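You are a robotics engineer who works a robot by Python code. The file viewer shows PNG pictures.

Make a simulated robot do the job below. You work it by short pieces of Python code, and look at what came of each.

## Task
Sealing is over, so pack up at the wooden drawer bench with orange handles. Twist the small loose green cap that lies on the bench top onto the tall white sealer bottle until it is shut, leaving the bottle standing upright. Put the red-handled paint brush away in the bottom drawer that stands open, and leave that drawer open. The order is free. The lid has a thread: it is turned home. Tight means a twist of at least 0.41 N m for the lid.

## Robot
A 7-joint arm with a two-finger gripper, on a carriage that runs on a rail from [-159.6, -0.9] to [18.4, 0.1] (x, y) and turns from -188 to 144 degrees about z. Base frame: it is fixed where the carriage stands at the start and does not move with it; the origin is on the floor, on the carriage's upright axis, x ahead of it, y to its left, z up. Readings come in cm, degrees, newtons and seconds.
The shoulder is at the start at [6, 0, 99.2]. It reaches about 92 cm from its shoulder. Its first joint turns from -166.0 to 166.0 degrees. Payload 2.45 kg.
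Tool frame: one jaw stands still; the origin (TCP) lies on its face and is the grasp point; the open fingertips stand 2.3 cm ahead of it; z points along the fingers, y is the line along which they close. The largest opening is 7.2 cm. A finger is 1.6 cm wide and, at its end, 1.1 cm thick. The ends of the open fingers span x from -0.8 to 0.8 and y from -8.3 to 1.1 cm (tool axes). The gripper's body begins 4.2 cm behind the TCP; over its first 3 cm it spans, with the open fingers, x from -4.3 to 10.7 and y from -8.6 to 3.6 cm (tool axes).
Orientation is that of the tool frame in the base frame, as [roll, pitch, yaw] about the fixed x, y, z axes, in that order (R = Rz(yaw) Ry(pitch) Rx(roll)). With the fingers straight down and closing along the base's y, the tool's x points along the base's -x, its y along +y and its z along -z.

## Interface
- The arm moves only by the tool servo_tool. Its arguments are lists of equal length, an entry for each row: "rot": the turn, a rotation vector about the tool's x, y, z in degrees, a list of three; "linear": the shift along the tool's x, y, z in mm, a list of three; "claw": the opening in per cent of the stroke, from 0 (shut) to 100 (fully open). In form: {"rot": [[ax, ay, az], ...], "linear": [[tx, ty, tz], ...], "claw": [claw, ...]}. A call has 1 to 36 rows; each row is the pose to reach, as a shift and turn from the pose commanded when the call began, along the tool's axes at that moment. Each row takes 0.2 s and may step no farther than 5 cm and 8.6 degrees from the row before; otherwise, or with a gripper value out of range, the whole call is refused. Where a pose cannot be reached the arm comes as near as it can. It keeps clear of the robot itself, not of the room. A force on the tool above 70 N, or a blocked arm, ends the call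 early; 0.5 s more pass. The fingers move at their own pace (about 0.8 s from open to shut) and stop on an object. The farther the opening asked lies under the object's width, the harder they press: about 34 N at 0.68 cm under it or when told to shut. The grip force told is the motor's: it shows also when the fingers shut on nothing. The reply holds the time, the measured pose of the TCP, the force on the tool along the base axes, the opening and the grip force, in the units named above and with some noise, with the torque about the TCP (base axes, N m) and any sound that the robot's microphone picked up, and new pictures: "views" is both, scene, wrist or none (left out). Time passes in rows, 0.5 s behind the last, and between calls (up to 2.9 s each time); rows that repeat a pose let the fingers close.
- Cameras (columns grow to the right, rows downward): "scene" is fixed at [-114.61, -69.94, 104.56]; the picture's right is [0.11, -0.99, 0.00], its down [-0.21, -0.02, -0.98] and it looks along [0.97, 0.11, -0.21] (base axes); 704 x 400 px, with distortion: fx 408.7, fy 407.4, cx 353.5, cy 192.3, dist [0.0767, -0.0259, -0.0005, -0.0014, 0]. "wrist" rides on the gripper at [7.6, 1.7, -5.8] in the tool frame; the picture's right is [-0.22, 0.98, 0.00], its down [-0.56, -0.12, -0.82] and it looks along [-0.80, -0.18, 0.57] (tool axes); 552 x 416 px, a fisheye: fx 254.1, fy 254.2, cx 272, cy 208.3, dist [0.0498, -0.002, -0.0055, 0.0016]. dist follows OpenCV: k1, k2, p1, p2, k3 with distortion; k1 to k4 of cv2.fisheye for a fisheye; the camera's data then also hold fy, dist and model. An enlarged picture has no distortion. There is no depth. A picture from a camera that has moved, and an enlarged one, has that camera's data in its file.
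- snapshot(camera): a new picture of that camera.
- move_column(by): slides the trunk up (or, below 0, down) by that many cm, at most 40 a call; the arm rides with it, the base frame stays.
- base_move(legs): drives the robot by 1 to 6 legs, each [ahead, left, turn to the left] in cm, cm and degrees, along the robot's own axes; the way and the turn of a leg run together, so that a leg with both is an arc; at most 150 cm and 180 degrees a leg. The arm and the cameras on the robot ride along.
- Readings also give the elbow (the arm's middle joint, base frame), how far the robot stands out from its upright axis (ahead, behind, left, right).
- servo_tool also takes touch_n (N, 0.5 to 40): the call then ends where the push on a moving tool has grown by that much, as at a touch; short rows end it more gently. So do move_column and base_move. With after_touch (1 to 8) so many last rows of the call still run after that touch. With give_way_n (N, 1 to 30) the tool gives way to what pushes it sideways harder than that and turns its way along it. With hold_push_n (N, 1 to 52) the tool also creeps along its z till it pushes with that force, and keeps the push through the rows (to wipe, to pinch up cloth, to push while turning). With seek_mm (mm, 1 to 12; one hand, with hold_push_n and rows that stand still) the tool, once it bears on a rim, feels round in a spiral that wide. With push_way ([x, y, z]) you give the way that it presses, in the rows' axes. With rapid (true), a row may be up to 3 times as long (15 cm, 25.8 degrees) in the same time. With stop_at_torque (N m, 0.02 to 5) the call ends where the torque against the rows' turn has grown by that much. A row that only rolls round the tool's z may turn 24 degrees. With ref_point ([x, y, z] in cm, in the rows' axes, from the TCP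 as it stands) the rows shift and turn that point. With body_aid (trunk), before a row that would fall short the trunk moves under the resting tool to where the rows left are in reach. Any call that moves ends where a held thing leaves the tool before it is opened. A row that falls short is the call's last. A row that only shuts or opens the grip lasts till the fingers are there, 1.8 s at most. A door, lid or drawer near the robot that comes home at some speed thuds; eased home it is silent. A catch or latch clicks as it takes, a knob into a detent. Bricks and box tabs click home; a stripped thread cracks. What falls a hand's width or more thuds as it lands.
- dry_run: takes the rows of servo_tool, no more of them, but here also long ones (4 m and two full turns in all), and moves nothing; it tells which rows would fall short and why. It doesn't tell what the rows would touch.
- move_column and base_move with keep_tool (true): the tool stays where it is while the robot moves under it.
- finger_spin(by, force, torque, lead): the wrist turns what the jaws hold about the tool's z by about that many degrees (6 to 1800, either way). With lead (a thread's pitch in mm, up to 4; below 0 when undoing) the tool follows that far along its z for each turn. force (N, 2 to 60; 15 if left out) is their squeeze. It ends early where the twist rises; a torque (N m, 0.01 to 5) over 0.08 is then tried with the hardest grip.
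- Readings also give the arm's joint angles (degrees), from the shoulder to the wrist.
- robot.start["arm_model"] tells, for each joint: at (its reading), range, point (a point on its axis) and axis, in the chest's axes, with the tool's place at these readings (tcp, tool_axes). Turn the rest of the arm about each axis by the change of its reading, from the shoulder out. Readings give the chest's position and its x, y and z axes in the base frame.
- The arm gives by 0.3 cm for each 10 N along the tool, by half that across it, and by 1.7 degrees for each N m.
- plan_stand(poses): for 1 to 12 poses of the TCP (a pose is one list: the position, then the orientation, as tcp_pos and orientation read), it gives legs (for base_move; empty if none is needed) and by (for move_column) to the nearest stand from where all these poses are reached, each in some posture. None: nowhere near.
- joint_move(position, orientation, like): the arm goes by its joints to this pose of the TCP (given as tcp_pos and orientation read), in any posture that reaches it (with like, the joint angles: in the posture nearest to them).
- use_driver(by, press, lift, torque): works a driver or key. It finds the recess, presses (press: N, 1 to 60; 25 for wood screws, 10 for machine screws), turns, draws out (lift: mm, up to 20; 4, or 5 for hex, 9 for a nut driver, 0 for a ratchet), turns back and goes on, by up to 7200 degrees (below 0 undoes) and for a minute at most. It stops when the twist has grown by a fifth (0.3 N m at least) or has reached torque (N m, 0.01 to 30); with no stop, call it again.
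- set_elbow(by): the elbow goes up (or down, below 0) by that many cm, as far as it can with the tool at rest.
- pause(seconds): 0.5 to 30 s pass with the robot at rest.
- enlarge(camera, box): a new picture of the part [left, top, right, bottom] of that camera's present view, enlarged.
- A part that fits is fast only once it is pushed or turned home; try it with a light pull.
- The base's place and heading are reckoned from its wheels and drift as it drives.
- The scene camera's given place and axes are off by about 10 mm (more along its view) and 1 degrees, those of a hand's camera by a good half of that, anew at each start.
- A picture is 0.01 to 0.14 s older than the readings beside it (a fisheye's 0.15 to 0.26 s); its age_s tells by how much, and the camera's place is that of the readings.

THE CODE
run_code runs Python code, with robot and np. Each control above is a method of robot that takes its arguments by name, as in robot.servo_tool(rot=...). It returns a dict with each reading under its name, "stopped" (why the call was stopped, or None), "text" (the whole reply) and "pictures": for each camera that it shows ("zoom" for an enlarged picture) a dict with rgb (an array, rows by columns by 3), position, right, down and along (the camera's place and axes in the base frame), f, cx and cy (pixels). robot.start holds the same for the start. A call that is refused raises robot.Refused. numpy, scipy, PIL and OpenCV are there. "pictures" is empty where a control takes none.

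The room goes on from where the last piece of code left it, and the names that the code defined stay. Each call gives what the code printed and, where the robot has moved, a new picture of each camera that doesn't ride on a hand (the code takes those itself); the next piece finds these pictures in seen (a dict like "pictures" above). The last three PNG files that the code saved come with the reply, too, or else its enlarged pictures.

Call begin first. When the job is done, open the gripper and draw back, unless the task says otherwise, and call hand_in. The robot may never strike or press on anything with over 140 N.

Request:
begin()

```text
The code runs in /workdir/runs/start0.
time: 0.0
tcp_pos: [11.56, -40.38, 126.07]
orientation: [180.0, 0.0, -179.9]
ft_force: [0.0, 0.0, -0.2]
moment: [0.02, 0.04, -0.02]
opening: 7.2
grip_force: 0.1
joint angles: [76.7, 6.6, -6.5, 81.0, -36.3, 112.9, -120.1]
elbow: [7.51, -8.43, 139.19]
trunk travel left (down, up): [-47.5, 11.5]
robot x, y, heading: [-0.18, 0.02, -0.0]
stands out: [39.4, 180.7, 21.8, 48.9]
chest position: [0.01, -0.13, 99.22]
chest axes: [[1.0, 0.0, 0.0], [0.0, 1.0, 0.0], [0.0, 0.0, 1.0]]
at 0 s; pictures: scene
```

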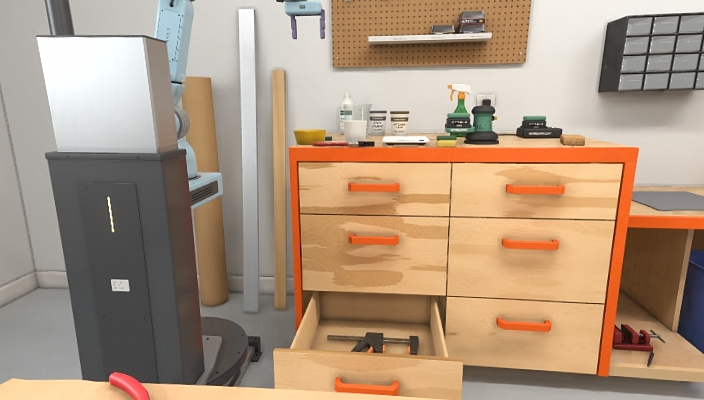

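```python
import json
s=robot.start
for k,v in s.items():
    if k!='pictures': print(k, v)
for k,v in s['pictures'].items():
    print(k,{a:(b if a!='rgb' else b.shape) for a,b in v.items()})
from PIL import Image
def save(p,name,scale=1):
    im=Image.fromarray(p['rgb'] if isinstance(p,dict) else p)
    if scale!=1: im=im.resize((int(im.width*scale),int(im.height*scale)),Image.LANCZOS)
    im.save(name)
r=robot.enlarge(camera='scene',box=[280,70,460,170])
save(r['pictures']['zoom'],'z1.png')
print({a:(b if a!='rgb' else b.shape) for a,b in r['pictures']['zoom'].items()})
r=robot.enlarge(camera='scene',box=[420,70,600,170])
save(r['pictures']['zoom'],'z2.png')
r=robot.snapshot(camera='wrist')
print(r['text'])
save(r['pictures']['wrist'],'w.png',1.5)
print({a:(b if a!='rgb' else b.shape) for a,b in r['pictures']['wrist'].items()})
```

```text
stopped None
text time: 0.0
tcp_pos: [11.56, -40.38, 126.07]
orientation: [180.0, 0.0, -179.9]
ft_force: [0.0, 0.0, -0.2]
moment: [0.02, 0.04, -0.02]
opening: 7.2
grip_force: 0.1
joint angles: [76.7, 6.6, -6.5, 81.0, -36.3, 112.9, -120.1]
elbow: [7.51, -8.43, 139.19]
trunk travel left (down, up): [-47.5, 11.5]
robot x, y, heading: [-0.18, 0.02, -0.0]
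stands out: [39.4, 180.7, 21.8, 48.9]
chest position: [0.01, -0.13, 99.22]
chest axes: [[1.0, 0.0, 0.0], [0.0, 1.0, 0.0], [0.0, 0.0, 1.0]]
time 0.0
tcp_pos [11.56, -40.38, 126.07]
orientation [180.0, 0.0, -179.9]
ft_force [0.0, 0.0, -0.2]
moment [0.02, 0.04, -0.02]
opening 7.2
grip_force 0.1
joint angles [76.7, 6.6, -6.5, 81.0, -36.3, 112.9, -120.1]
elbow [7.51, -8.43, 139.19]
trunk travel left (down, up) [-47.5, 11.5]
robot x, y, heading [-0.18, 0.02, -0.0]
stands out [39.4, 180.7, 21.8, 48.9]
chest position [0.01, -0.13, 99.22]
chest axes [[1.0, 0.0, 0.0], [0.0, 1.0, 0.0], [0.0, 0.0, 1.0]]
arm_model {'at': [76.66, 6.64, -6.49, 81.0, -36.28, 112.9, -120.1], 'range': [[-164.0, 164.0], [-84.0, 118.0], [-147.0, 147.0], [2.0, 147.0], [-164.0, 164.0], [-164.0, 164.0], [-172.0, 172.0]], 'point': [[6.0, 0.0, -16.84], [6.0, 0.0, 0.0], [6.32, -1.37, 12.09], [7.53, -8.34, 39.88], [8.81, -18.46, 44.13], [11.47, -40.32, 45.06], [11.47, -40.33, 38.06]], 'axis': [[0.0, 0.0, -1.0], [0.973, 0.2307, 0.0], [0.0267, -0.1125, 0.9933], [0.9927, 0.1199, -0.0131], [0.1204, -0.9918, 0.0418], [0.7491, -0.4345, -0.5001], [0.0, -0.0002, -1.0]], 'slides': [False, False, False, False, False, False, False], 'tcp': [11.47, -40.33, 26.9], 'tool_axes': [[-1.0, 0.0001, 0.0], [0.0001, 1.0, -0.0002], [0.0, -0.0002, -1.0]]}
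scene {'position': array([-114.61,  -69.94,  104.56]), 'right': array([ 0.1123, -0.9937,  0.    ]), 'down': array([-0.2066, -0.0233, -0.9781]), 'along': array([ 0.972 ,  0.1098, -0.2079]), 'f': 408.7, 'cx': 353.5, 'cy': 192.3, 'fy': 407.4, 'dist': array([ 0.0767, -0.0259, -0.0005, -0.0014,  0.    ]), 'model': 'radial', 'age_s': 0.021, 'rgb': (400, 704, 3)}
wrist {'position': array([  3.79, -38.68, 131.87]), 'right': array([ 2.187e-01,  9.758e-01, -8.000e-04]), 'down': array([ 0.5588, -0.1246,  0.8199]), 'along': array([ 0.7999, -0.1797, -0.5725]), 'f': 254.1, 'cx': 272.0, 'cy': 208.3, 'fy': 254.2, 'dist': array([ 0.0498, -0.002 , -0.0055,  0.0016]), 'model': 'fisheye', 'age_s': 0.161, 'rgb': (416, 552, 3)}
{'position': array([-114.61,  -69.94,  104.56]), 'right': array([ 0.1123, -0.9937,  0.    ]), 'down': array([-0.2066, -0.0233, -0.9781]), 'along': array([ 0.972 ,  0.1098, -0.2079]), 'f': 1604.3, 'cx': 287.6, 'cy': 481.1, 'age_s': 0.021, 'rgb': (397, 704, 3)}
taken
{'position': array([  3.79, -38.68, 131.87]), 'right': array([ 2.187e-01,  9.758e-01, -8.000e-04]), 'down': array([ 0.5588, -0.1246,  0.8199]), 'along': array([ 0.7999, -0.1797, -0.5725]), 'f': 254.1, 'cx': 272.0, 'cy': 208.3, 'fy': 254.2, 'dist': array([ 0.0498, -0.002 , -0.0055,  0.0016]), 'model': 'fisheye', 'age_s': 0.161, 'rgb': (416, 552, 3)}
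at 0 s; pictures: z1.png, z2.png, w.png
```

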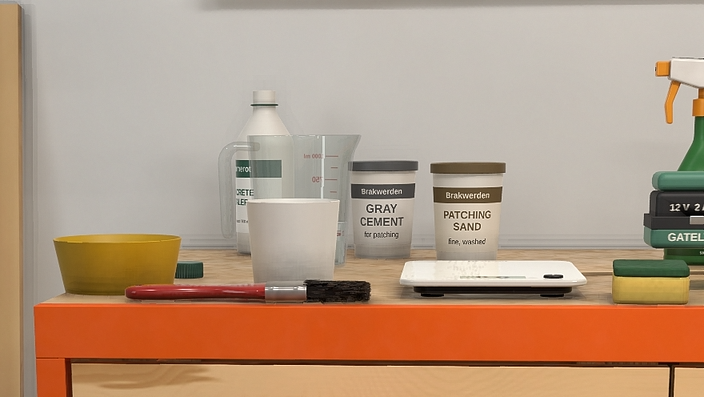

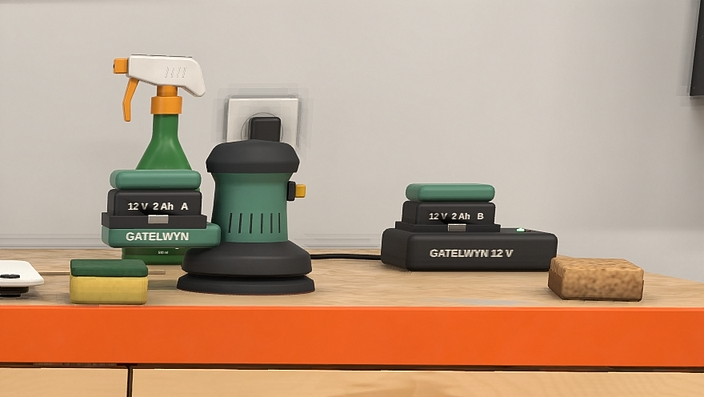

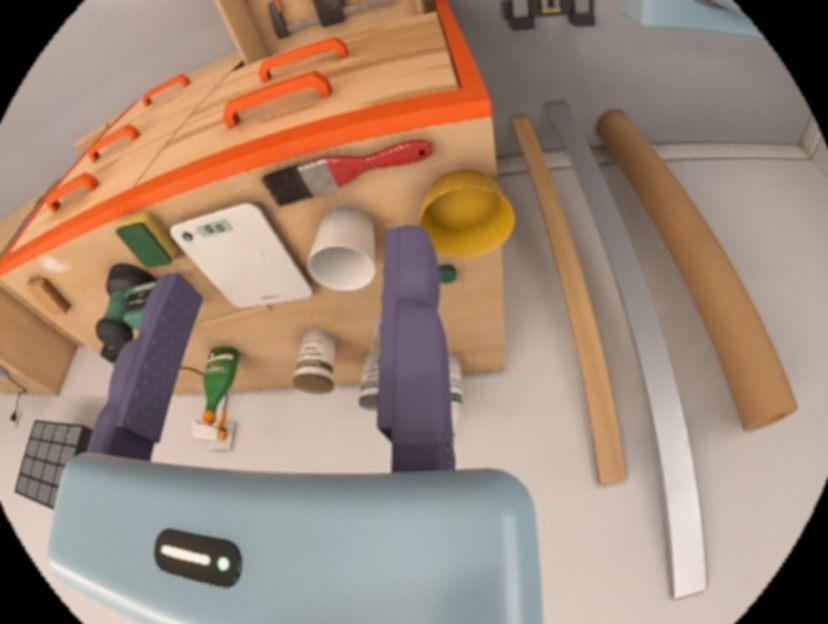

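```python
import cv2
from scipy.spatial.transform import Rotation as Rot
np.set_printoptions(precision=2,suppress=True)
def camR(p): return np.array([p['right'],p['down'],p['along']],float)
def ray(p,u,v):
    fy=p.get('fy',p['f']); K=np.array([[p['f'],0,p['cx']],[0,fy,p['cy']],[0,0,1.]])
    m=p.get('model')
    if m=='fisheye':
        x=(u-p['cx'])/p['f']; y=(v-p['cy'])/fy; td=np.hypot(x,y); k=p['dist']; t=td
        for _ in range(30): t=td/(1+k[0]*t**2+k[1]*t**4+k[2]*t**6+k[3]*t**8)
        d=np.array([x/td*np.sin(t),y/td*np.sin(t),np.cos(t)]) if td>1e-9 else np.array([0,0,1.])
    elif m=='radial':
        q=cv2.undistortPoints(np.array([[[u,v]]],float),K,np.array(p['dist'],float))[0,0]; d=np.array([q[0],q[1],1.])
    else: d=np.array([(u-p['cx'])/p['f'],(v-p['cy'])/fy,1.])
    d=camR(p).T@d
    return np.array(p['position'],float), d/np.linalg.norm(d)
def proj(p,X):
    X=np.atleast_2d(np.array(X,float)); c=(X-p['position'])@camR(p).T
    fy=p.get('fy',p['f']); m=p.get('model')
    if m=='fisheye':
        rr=np.hypot(c[:,0],c[:,1]); t=np.arctan2(rr,c[:,2]); k=p['dist']
        td=t*(1+k[0]*t**2+k[1]*t**4+k[2]*t**6+k[3]*t**8); x=c[:,0]/np.maximum(rr,1e-9)*td; y=c[:,1]/np.maximum(rr,1e-9)*td
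    else:
        x=c[:,0]/c[:,2]; y=c[:,1]/c[:,2]
        if m=='radial':
            k1,k2,p1,p2,k3=p['dist']; r2=x*x+y*y; f=1+k1*r2+k2*r2**2+k3*r2**3
            x,y=x*f+2*p1*x*y+p2*(r2+2*x*x), y*f+p1*(r2+2*y*y)+2*p2*x*y
    return np.stack([p['f']*x+p['cx'],fy*y+p['cy']],1).squeeze()
def tri(rays):
    A=np.zeros((3,3)); b=np.zeros(3)
    for o,d in rays:
        M=np.eye(3)-np.outer(d,d); A+=M; b+=M@o
    X=np.linalg.solve(A,b)
    return X,[round(float(np.linalg.norm(np.cross(X-o,d))),2) for o,d in rays]
def onz(p,u,v,z):
    o,d=ray(p,u,v); return o+d*(z-o[2])/d[2]
def onx(p,u,v,x):
    o,d=ray(p,u,v); return o+d*(x-o[0])/d[0]
W0=r['pictures']['wrist']; S0=robot.start['pictures']['scene']
Z1=robot.enlarge(camera='scene',box=[280,70,460,170])['pictures']['zoom']
for n,a,b in [('corner',(35,306),(490,98)),('cap',(189,263),(447,272)),('brush end',(126,292),(432,149)),('bristle',(368,290),(268,190)),('cup top',(295,201),(341,268)),('sand lid',(468,163),(313,384))]:
    print(n,tri([ray(Z1,*a),ray(W0,b[0]/1.5,b[1]/1.5)]))
r=robot.enlarge(camera='scene',box=[260,270,480,400]); Z3=r['pictures']['zoom']; save(Z3,'z3.png')
r=robot.enlarge(camera='scene',box=[290,85,400,150]); Z4=r['pictures']['zoom']; save(Z4,'z4.png')
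save(S0,'s.png',2)
```

```text
corner (array([ 22.73, -32.9 ,  90.36]), [0.73, 0.73])
cap (array([ 48.97, -41.95,  92.44]), [0.7, 0.7])
brush end (array([ 27.52, -40.24,  91.41]), [0.98, 0.98])
bristle (array([ 27.59, -61.82,  92.14]), [0.95, 0.95])
cup top (array([ 36.95, -54.21,  99.42]), [0.81, 0.81])
sand lid (array([ 63.07, -69.88, 102.59]), [0.6, 0.6])
at 0 s; pictures: z3.png, z4.png, s.png
```

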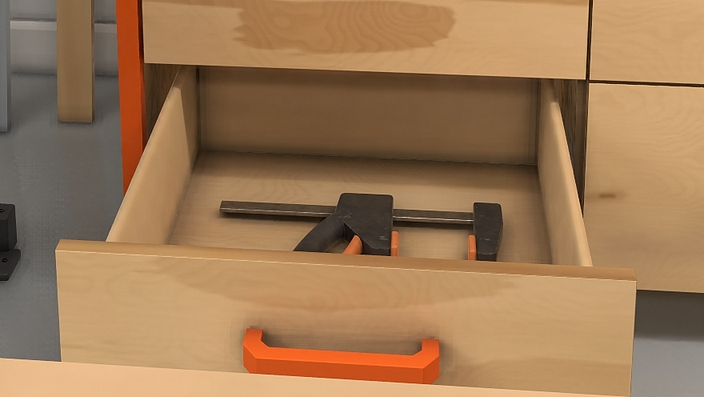

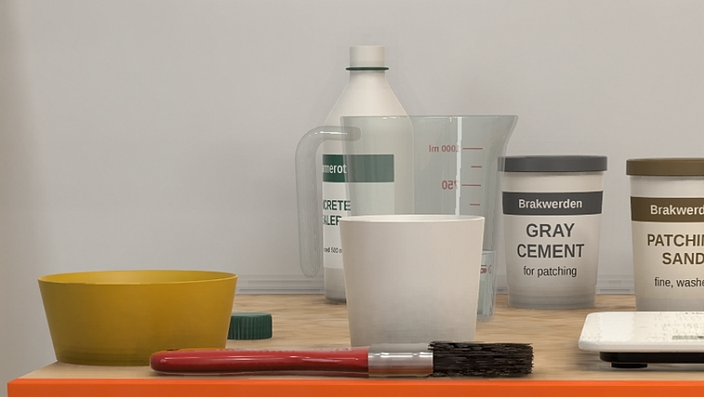

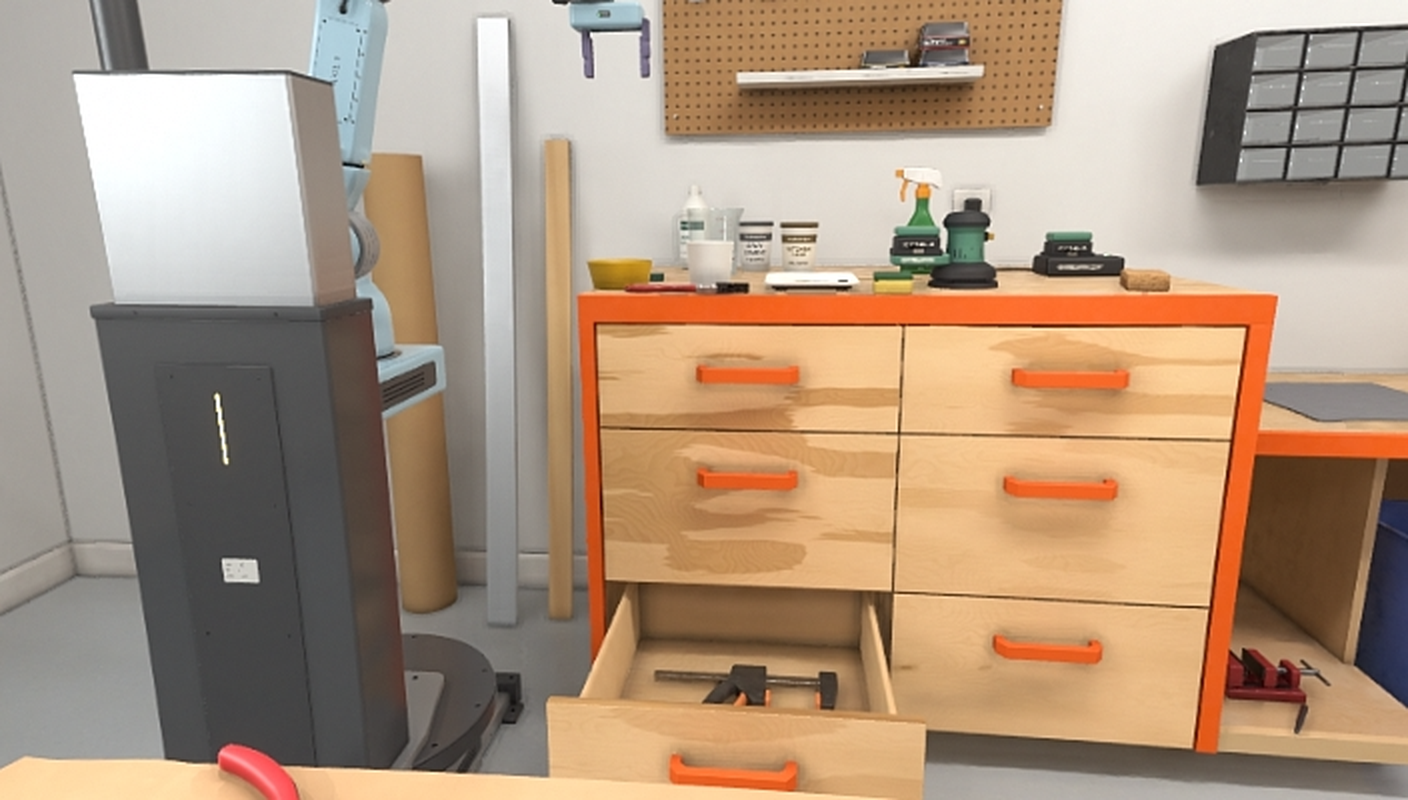

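```python
ST={'r':robot.start,'claw':100.0}
def Rof(o): return Rot.from_euler('xyz',o,degrees=True).as_matrix()
def eul(R): return Rot.from_matrix(R).as_euler('xyz',degrees=True)
def upd(r):
    if 'tcp_pos' in r: ST['r']=r
    return r
def pose():
    r=ST['r']; return np.array(r['tcp_pos'],float),Rof(r['orientation'])
def brief(r):
    print('t',r.get('time'),'pos',r.get('tcp_pos'),'ori',r.get('orientation'),'F',r.get('ft_force'),'M',r.get('moment'),'open',r.get('opening'),'grip',r.get('grip_force'),'stop',r.get('stopped'))
    print('   q',r.get('joint angles'),'elbow',r.get('elbow'), 'chest', r.get('chest position'))
    known=('time','tcp_pos','orientation','ft_force','moment','opening','grip_force','joint angles','elbow','trunk travel','robot x','stands out','chest')
    for l in r['text'].split('\n'):
        if not l.startswith(known): print('   >>',l)
def rows_to(P,R,step=3.0,astep=6.0,p0=None,R0=None,ease=True):
    if p0 is None: p0,R0=pose()
    d=R0.T@(np.array(P,float)-p0); rv=Rot.from_matrix(R0.T@R).as_rotvec(degrees=True)
    k=1.5 if ease else 1.0
    n=int(max(1,np.ceil(k*max(np.linalg.norm(d)/step,np.linalg.norm(rv)/astep))))
    if n>35:
        ease=False; n=max(35,int(np.ceil(max(np.linalg.norm(d)/4.9,np.linalg.norm(rv)/8.5))))
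    s=np.arange(1,n+1)/n
    if ease: s=3*s**2-2*s**3
    return [list(map(float,rv*t)) for t in s],[list(map(float,d*10*t)) for t in s]
def goto(P,R=None,claw=None,step=3.0,astep=6.0,check=True,quiet=False,**kw):
    if R is None: R=pose()[1]
    if claw is not None: ST['claw']=float(claw)
    rot,lin=rows_to(P,R,step,astep)
    if check:
        d=robot.dry_run(rot=rot,linear=lin,claw=[ST['claw']]*len(rot))
        if 'short' in d['text'] and not d['text'].lower().startswith(('no row','all')): print('DRY:',d['text'])
    r=upd(robot.servo_tool(rot=rot,linear=lin,claw=[ST['claw']]*len(rot),**kw))
    if not quiet or r['stopped']: brief(r)
    return r
def Rd(yaw): return Rof([180,0,yaw])
PICS={}
def snap(name,scale=1.6,sv=True):
    r=upd(robot.pause(seconds=0.5))
    s=robot.snapshot(camera='wrist'); p=s['pictures']['wrist']; p['tcp']=pose(); PICS[name]=p
    if sv: save(p,name+'.png',scale)
    return p
rot,lin=rows_to([32,-44,128],Rd(180))
d=robot.dry_run(rot=rot,linear=lin,claw=[100]*len(rot)); print(d)
```

```text
{'stopped': None, 'text': 'every row is in reach', 'every row is in reach': '', 'pictures': {}}
at 0 s; pictures: scene
```

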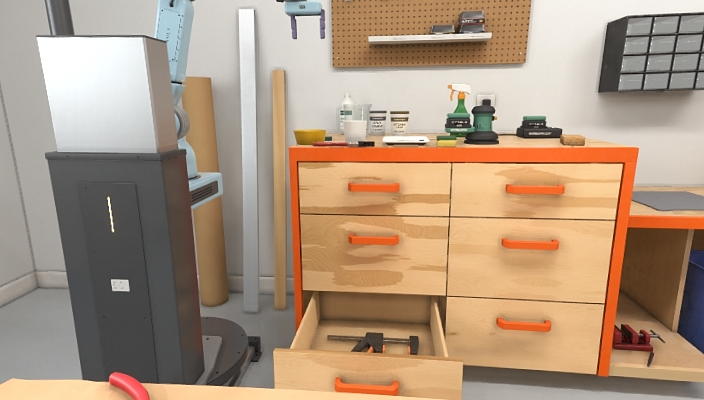

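```python
def goto(P,R=None,claw=None,step=3.0,astep=6.0,check=True,quiet=False,**kw):
    if R is None: R=pose()[1]
    if claw is not None: ST['claw']=float(claw)
    rot,lin=rows_to(P,R,step,astep)
    if check:
        d=robot.dry_run(rot=rot,linear=lin,claw=[ST['claw']]*len(rot))
        if 'every row is in reach' not in d['text']:
            raise RuntimeError('DRY: '+d['text'])
    r=upd(robot.servo_tool(rot=rot,linear=lin,claw=[ST['claw']]*len(rot),**kw))
    if not quiet or r['stopped']: brief(r)
    return r
W0['tcp']=(np.array(robot.start['tcp_pos']),Rof(robot.start['orientation'])); PICS['w0']=W0
goto([32,-36,124],Rd(180)); snap('a1')
goto([45,-36,124],Rd(180)); snap('a2')
```

```text
t 2.6 pos [31.89, -35.94, 124.06] ori [180.0, 0.0, -179.9] F [0.3, 0.4, -0.3] M [0.0, 0.0, 0.01] open 7.2 grip 0.1 stop None
   q [56.8, 11.6, 3.3, 78.0, -36.2, 110.0, -89.1] elbow [12.86, -9.81, 138.23] chest [0.01, -0.14, 99.22]
   >> joints allow a turn about the tool's z of: [270.0, -90.0]
t 5.0 pos [45.01, -36.08, 123.83] ori [180.0, 0.0, -179.9] F [-1.2, -0.5, 0.2] M [-0.02, 0.0, 0.02] open 7.2 grip 0.0 stop None
   q [45.5, 26.8, 5.2, 55.3, -44.1, 121.4, -82.9] elbow [21.55, -15.43, 133.81] chest [-0.0, -0.12, 99.22]
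   >> joints allow a turn about the tool's z of: [320.0, -100.0]
at 5 s; pictures: scene, a1.png, a2.png
```

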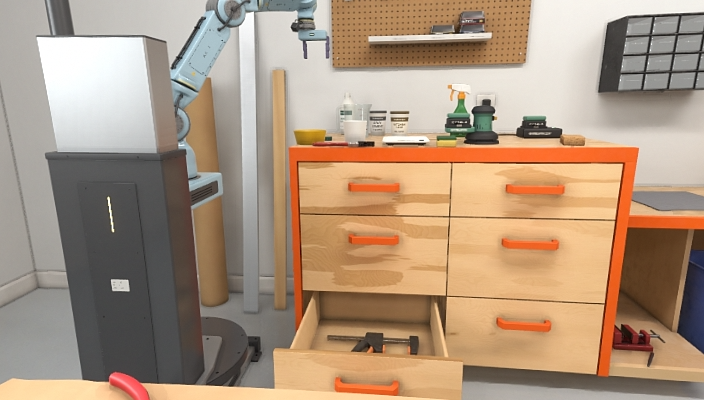

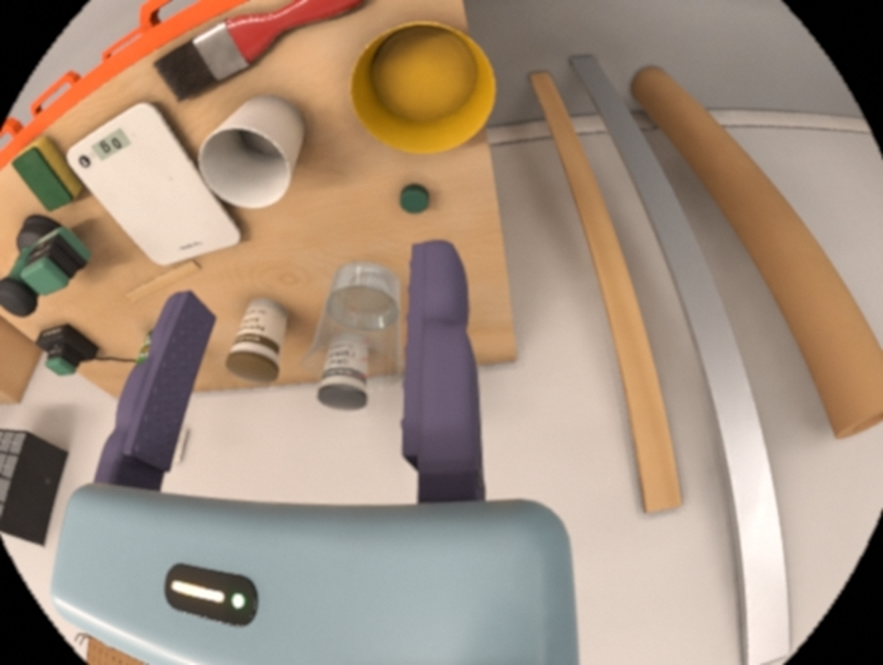

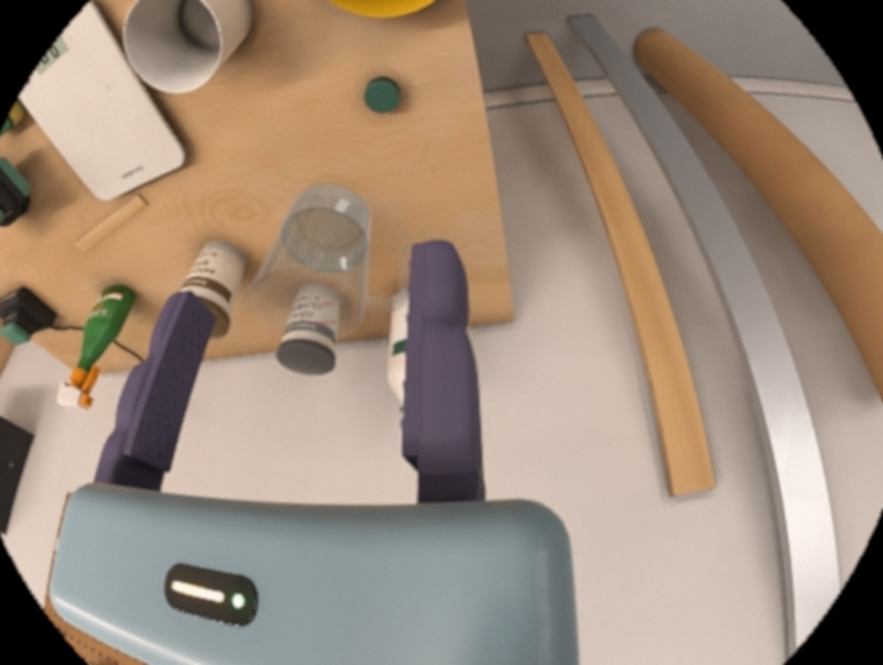

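```python
goto([45,-27,124],Rd(180)); snap('a3')
goto([54,-38,124],Rd(180)); snap('a4')
```

```text
t 6.9 pos [44.94, -26.88, 124.08] ori [180.0, 0.0, -179.9] F [0.1, 0.1, 0.9] M [0.0, 0.01, -0.02] open 7.2 grip 0.0 stop None
   q [39.5, 16.6, 7.0, 71.0, -39.1, 113.0, -70.0] elbow [17.97, -9.39, 136.87] chest [0.01, -0.13, 99.22]
   >> joints allow a turn about the tool's z of: [320.0, -110.0]
Traceback (most recent call last):
  File "code5", line 3, in <module>
    goto([54,-38,124],Rd(180)); snap('a4')
    ~~~~^^^^^^^^^^^^^^^^^^^^^^
  File "code4", line 9, in goto
    raise RuntimeError('DRY: '+d['text'])
RuntimeError: DRY: would fall short: row 7, 8 (row 7: joint 6 at its end (1 is at the shoulder); short by 1.0 cm and 0.0 degrees; the last pose is in reach with the trunk moved by 5.0 cm; with body_aid the robot looks for a place from which the rows are in reach)
at 7 s; pictures: scene, a3.png
```

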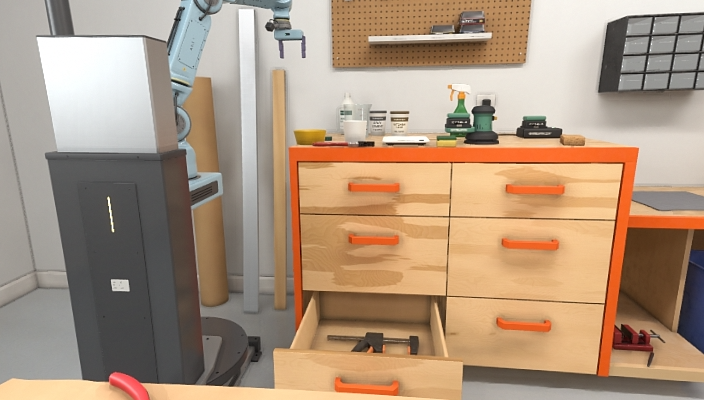

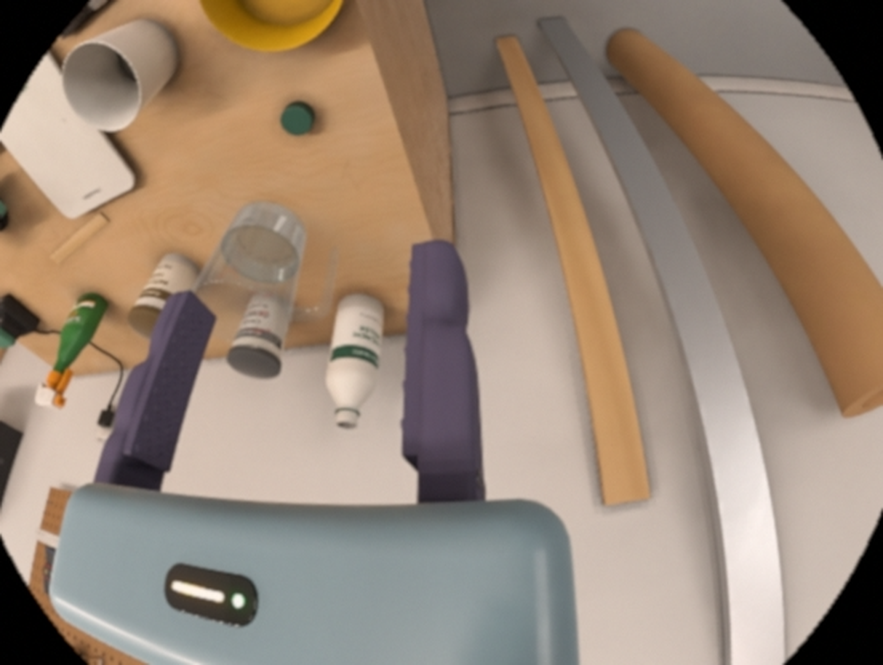

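```python
def R16(n,u,v): return ray(PICS[n],u/1.6,v/1.6)
print('cap',tri([R16('a1',414.5,199),R16('a2',382,96),R16('a3',297,119)]))
print('back corner',tri([R16('a1',516,361),R16('a2',513,321),ray(W0,505/1.5,371/1.5)]))
print('bottle top',tri([R16('a3',347,421),ray(Z4,367,46)]))
print('bottle base',onz(PICS['a3'],360/1.6,310/1.6,91))
print('cement lid',tri([R16('a1',343,396),R16('a2',306,357),R16('a3',254,362)]))
print('cement lid sc',tri([R16('a1',343,396),R16('a2',306,357),R16('a3',254,362),ray(Z4,553,157)]))
print('wall line',[onz(PICS['a3'],u/1.6,v/1.6,0) for u,v in [(470,112),(720,95)]])
print('socket',tri([R16('a3',107,418),ray(S0,486,101)]))
for x in (74,78,82,86): print(x,'shelf',onx(S0,369,37,x),onx(S0,332,68,x))
```

```text
cap (array([ 51.49, -42.82,  91.2 ]), [0.12, 0.09, 0.08])
back corner (array([ 90.86, -33.53,  90.97]), [0.04, 0.02, 0.05])
bottle top (array([ 79.68, -45.51, 110.72]), [0.5, 0.5])
bottle base [ 83.12 -47.64  91.  ]
cement lid (array([ 79.26, -62.14, 100.95]), [0.19, 0.07, 0.12])
cement lid sc (array([ 76.57, -60.16, 102.51]), [0.54, 0.41, 0.37, 0.68])
wall line [array([ 96.98, -27.09,   0.  ]), array([98.17, 63.17,  0.  ])]
socket (array([  87.66, -108.93,  105.78]), [0.53, 0.53])
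74 shelf [ 74.   -55.43 133.35] [ 74.   -39.03 120.74]
78 shelf [ 78.   -55.12 133.96] [ 78.   -38.37 121.09]
82 shelf [ 82.   -54.81 134.57] [ 82.   -37.71 121.43]
86 shelf [ 86.   -54.51 135.18] [ 86.   -37.06 121.77]
at 7 s; pictures: none, as the robot has not moved
```

```python
for z in (4,8,12): print(z,onz(S0,247.5,342,z),onz(S0,215,317,z),onz(S0,260,350,z))
print('bench left front',onx(S0,290,148,23),onx(S0,296,320,23))
print('drawer: side wall at bench front',onx(S0,315,292,23),onx(S0,436,297,23), 'front panel next', onx(S0,303,291,23),onx(S0,446,297,23))
zt=onx(S0,303,291,23)[2]
print(onz(S0,274,349,zt),onz(S0,462,361,zt))
for P in ([81,-46,113],[79,-45,113],[76,-44,113],[70,-42,113],[51,-42,93]):
    for yaw in (180,):
        try: print(P,yaw,robot.plan_stand(poses=[P+[180,0,yaw]])['text'])
        except Exception as e: print(P,e)
```

```text
4 [40.71 -6.43  4.  ] [59.79 16.88  4.  ] [ 35.53 -13.76   4.  ]
8 [34.53 -8.95  8.  ] [52.85 13.43  8.  ] [ 29.56 -15.99   8.  ]
12 [ 28.35 -11.48  12.  ] [45.91  9.98 12.  ] [ 23.58 -18.23  12.  ]
bench left front [ 23.   -32.45  90.21] [ 23.   -32.77  25.6 ]
drawer: side wall at bench front [ 23.   -40.16  37.19] [ 23.   -83.89  37.7 ] front panel next [ 23.   -35.68  37.37] [ 23.   -87.35  37.92]
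[-13.46 -36.13  37.37] [-13.06 -87.64  37.37]
[81, -46, 113] 180 legs: None
by: None
[79, -45, 113] 180 legs: None
by: None
[76, -44, 113] 180 legs: None
by: None
[70, -42, 113] 180 legs: [[18.11, 0.11, 0.0]]
by: 10.0
[51, -42, 93] 180 legs: [[6.93, 0.04, 0.0]]
by: 0.0
at 7 s; pictures: scene
```

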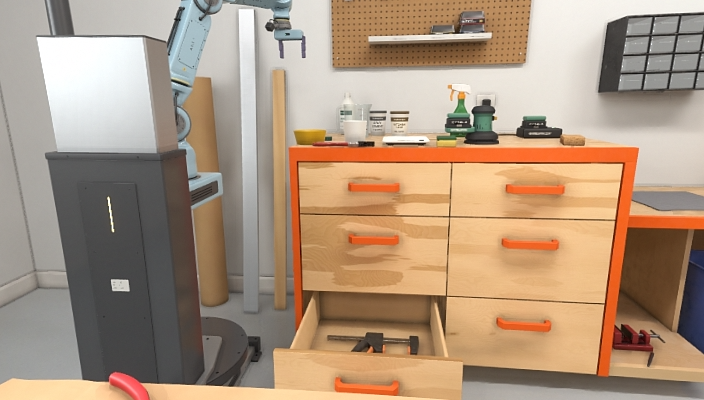

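```python
AM=robot.start['arm_model']
from scipy.optimize import least_squares
def fk(q,chest=None,axes=None,full=False):
    if chest is None: chest=np.array(ST['r']['chest position']); axes=np.array(ST['r']['chest axes'])
    R=np.eye(3); t=np.zeros(3); pts=[]
    for i in range(7):
        p=np.array(AM['point'][i]); a=np.array(AM['axis'][i]); a=a/np.linalg.norm(a)
        pts.append(R@p+t)
        Ri=Rot.from_rotvec(a*np.radians(q[i]-AM['at'][i])).as_matrix()
        t=R@(p-Ri@p)+t; R=R@Ri
    C=np.array(axes).T
    P=C@(R@np.array(AM['tcp'])+t)+chest; RR=C@R@np.array(AM['tool_axes']).T
    if full: return P,RR,[C@x+chest for x in pts]
    return P,RR
P,RR=fk(ST['r']['joint angles']); print(P,eul(RR),pose()[0])
LO=np.array(AM['range'])[:,0]; HI=np.array(AM['range'])[:,1]
def ik(P,R,q0,chest=None,axes=None,w=0.01):
    q0=np.clip(np.array(q0,float),LO+.1,HI-.1)
    def f(q):
        p,r=fk(q,chest,axes); return np.r_[p-P,Rot.from_matrix(r.T@R).as_rotvec(degrees=True)*0.3,w*(q-q0)]
    s=least_squares(f,q0,bounds=(LO,HI)); e=f(s.x)
    return s.x,np.linalg.norm(e[:3]),np.linalg.norm(e[3:6])/0.3
goto([40,-27,120],Rd(180))
r=upd(robot.move_column(by=10)); brief(r)
r=upd(robot.base_move(legs=[[17,0,0]])); brief(r); print(r['text'])
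snap('a4')
```

```text
[ 45.   -27.12 124.17] [-179.95   -0.01  179.94] [ 44.94 -26.93 124.11]
t 8.6 pos [40.14, -27.08, 120.03] ori [-180.0, 0.0, 179.5] F [-0.2, -0.6, -0.2] M [0.04, 0.01, 0.02] open 7.2 grip 0.1 stop None
   q [42.9, 10.1, 5.4, 87.2, -31.5, 99.5, -67.5] elbow [14.26, -7.23, 138.69] chest [0.02, -0.14, 99.22]
   >> joints allow a turn about the tool's z of: [240.0, -110.0]
t 10.3 pos [40.11, -27.01, 129.97] ori [-180.0, 0.0, 179.5] F [-0.2, 0.5, -0.5] M [0.0, 0.03, -0.02] open 7.2 grip 0.0 stop None
   q [45.7, 10.2, 8.9, 87.2, -32.2, 99.5, -66.8] elbow [14.03, -7.46, 148.21] chest [-0.06, 0.04, 109.17]
t 12.1 pos [56.85, -26.81, 130.1] ori [-180.0, 0.0, 179.6] F [0.7, -0.1, -1.0] M [-0.02, -0.02, -0.02] open 7.2 grip 0.1 stop None
   q [45.7, 10.2, 8.9, 87.2, -32.2, 99.5, -66.8] elbow [30.66, -7.45, 148.34] chest [16.81, 0.16, 109.18]
time: 12.1
tcp_pos: [56.85, -26.81, 130.1]
orientation: [-180.0, 0.0, 179.6]
ft_force: [0.7, -0.1, -1.0]
moment: [-0.02, -0.02, -0.02]
opening: 7.2
grip_force: 0.1
joint angles: [45.7, 10.2, 8.9, 87.2, -32.2, 99.5, -66.8]
elbow: [30.66, -7.45, 148.34]
trunk travel left (down, up): [-57.5, 1.5]
robot x, y, heading: [16.78, 0.32, 0.1]
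stands out: [46.3, 197.5, 21.8, 35.6]
chest position: [16.81, 0.16, 109.18]
chest axes: [[1.0, 0.0026, -0.0001], [-0.0026, 1.0, 0.0], [0.0001, 0.0, 1.0]]
at 13 s; pictures: scene, a4.png
```

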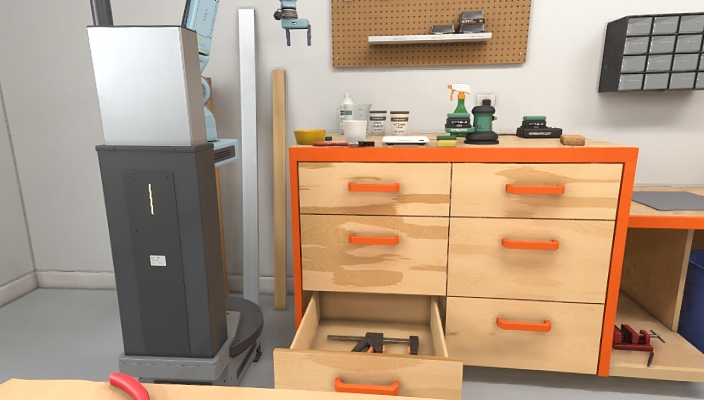

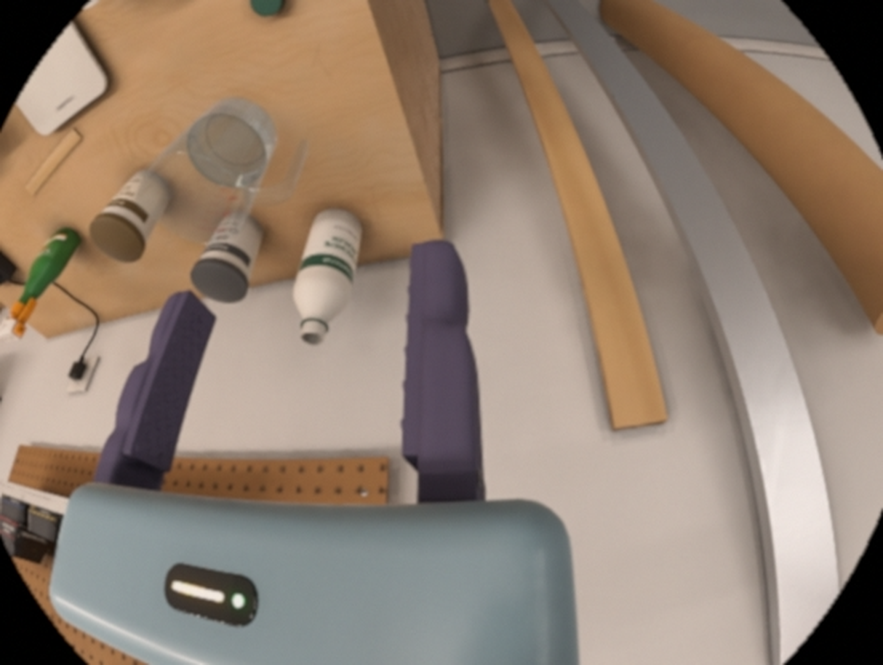

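```python
goto([68,-40,122],Rd(180)); snap('a5')
goto([62,-44,120],Rd(135)); snap('a6')
goto([62,-50,120],Rd(90)); snap('a7')
```

```text
t 15.0 pos [68.24, -39.8, 121.9] ori [179.9, -0.1, -179.8] F [0.6, -0.6, -0.6] M [-0.02, -0.03, 0.03] open 7.2 grip 0.1 stop None
   q [44.8, 37.9, 6.6, 57.1, -36.3, 103.1, -71.5] elbow [42.93, -19.36, 138.96] chest [16.85, 0.16, 109.18]
   >> joints allow a turn about the tool's z of: [320.0, -110.0]
t 18.1 pos [62.0, -44.26, 120.05] ori [179.8, 0.2, 134.9] F [-0.2, 0.6, -0.3] M [0.0, 0.0, 0.02] open 7.2 grip 0.0 stop None
   q [47.1, 35.2, -3.4, 65.0, -26.6, 95.5, -33.9] elbow [40.59, -19.66, 140.3] chest [16.86, 0.16, 109.18]
   >> joints allow a turn about the tool's z of: [290.0, -150.0]
t 21.4 pos [61.88, -49.91, 120.17] ori [-179.9, -0.1, 89.9] F [0.5, -0.1, -0.2] M [0.0, -0.03, -0.01] open 7.2 grip 0.1 stop None
   q [46.5, 44.4, -14.3, 48.6, -24.0, 106.6, -0.6] elbow [43.83, -22.8, 135.7] chest [16.84, 0.17, 109.18]
   >> joints allow a turn about the tool's z of: [230.0, -180.0]
at 22 s; pictures: scene, a5.png, a6.png, a7.png
```

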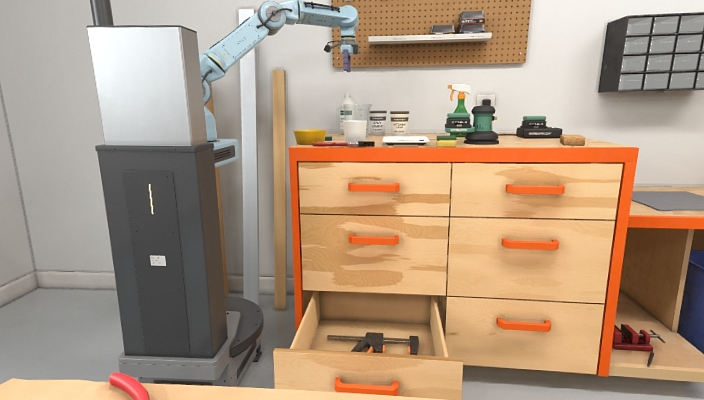

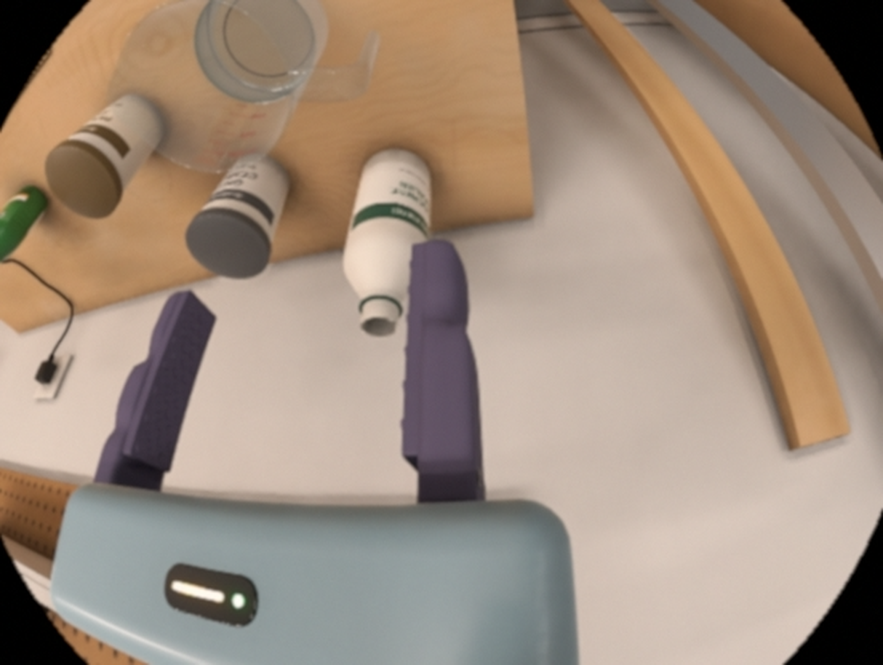

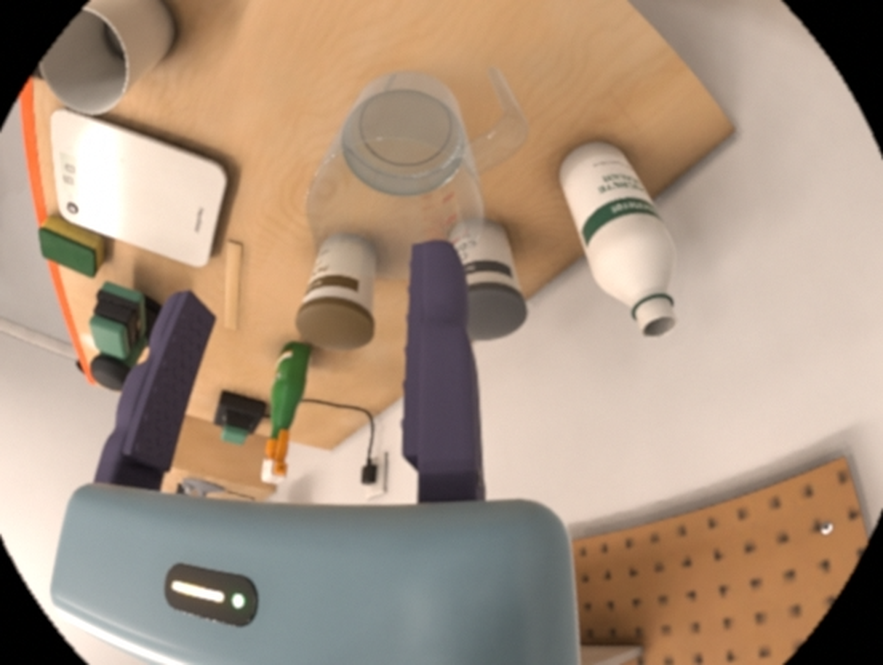

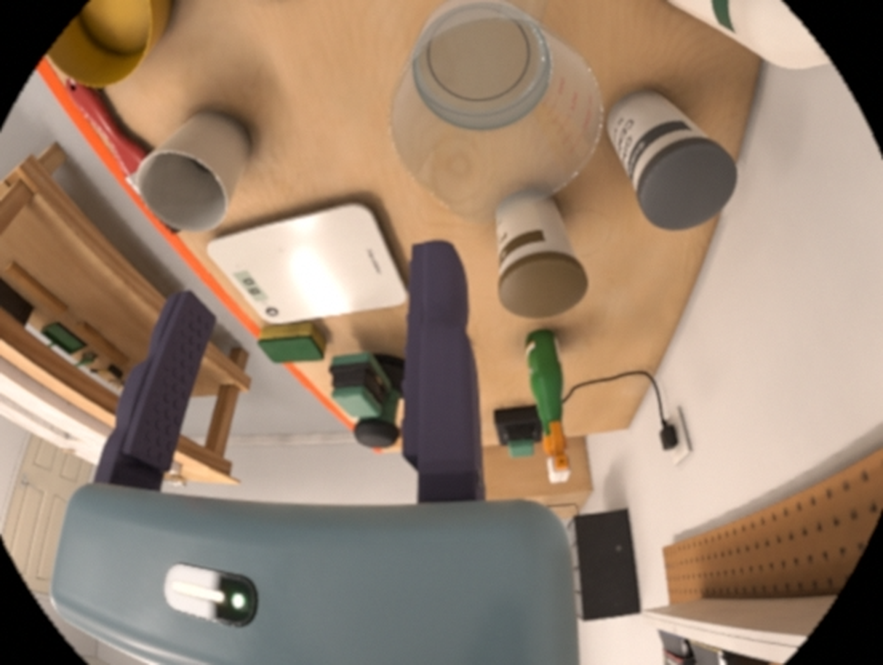

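```python
goto([64,-50,121],Rd(170),quiet=True)
goto([70,-50,121],Rd(225)); snap('a8')
goto([66,-44,121],Rd(265)); snap('a9')
goto([54,-40,116],Rd(200)); snap('a10')
```

```text
Traceback (most recent call last):
  File "code10", line 3, in <module>
    goto([70,-50,121],Rd(225)); snap('a8')
    ~~~~^^^^^^^^^^^^^^^^^^^^^^
  File "code4", line 9, in goto
    raise RuntimeError('DRY: '+d['text'])
RuntimeError: DRY: would fall short: row 9, 10, 11, 12, 13, 14 (row 9: the arm is stretched; short by 0.5 cm and 3.0 degrees; no clear posture reaches the last pose from here; it does with the tool turned by [-21.0, -21.0, 0.0] degrees about the base axes; with body_aid the robot looks for a place from which the rows are in reach)
at 26 s; pictures: scene
```

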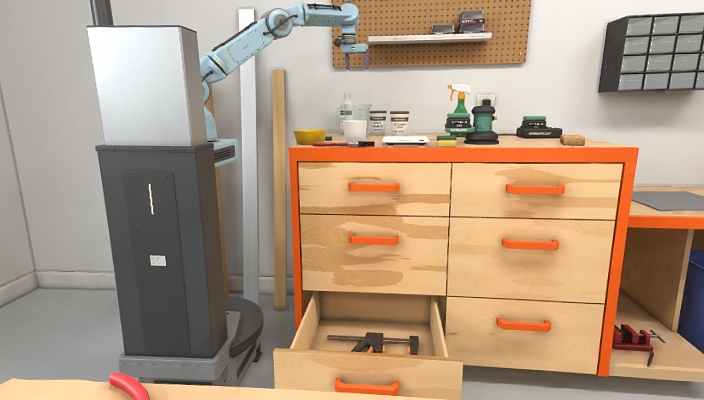

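```python
goto([64,-48,120],Rd(220)); snap('a8')
goto([58,-45,118],Rd(250)); snap('a9')
goto([54,-40,116],Rd(200)); snap('a10')
```

```text
t 29.5 pos [64.01, -47.98, 120.1] ori [-179.8, 0.1, -140.1] F [0.4, -0.2, -0.4] M [0.0, 0.01, -0.01] open 7.2 grip 0.1 stop None
   q [53.7, 43.7, 10.0, 49.5, -40.0, 105.3, -119.1] elbow [41.82, -24.11, 136.09] chest [16.85, 0.16, 109.18]
   >> joints allow a turn about the tool's z of: [360.0, -60.0]
t 31.8 pos [57.98, -44.97, 117.95] ori [-179.7, -0.2, -109.9] F [-0.2, 0.4, -0.3] M [0.0, -0.02, 0.0] open 7.2 grip 0.1 stop None
   q [64.0, 33.4, 20.0, 74.1, -37.1, 88.2, -139.8] elbow [35.28, -21.96, 141.1] chest [16.85, 0.17, 109.23]
   >> joints allow a turn about the tool's z of: [360.0, -40.0]
t 35.4 pos [53.94, -39.97, 115.97] ori [-179.8, 0.0, -159.9] F [-0.1, -0.6, 0.9] M [0.02, -0.01, 0.01] open 7.2 grip 0.1 stop None
   q [59.7, 24.1, 10.1, 92.0, -25.7, 75.7, -89.6] elbow [33.75, -17.0, 144.88] chest [16.86, 0.16, 109.22]
   >> joints allow a turn about the tool's z of: [360.0, -90.0]
at 36 s; pictures: scene, a8.png, a9.png, a10.png
```

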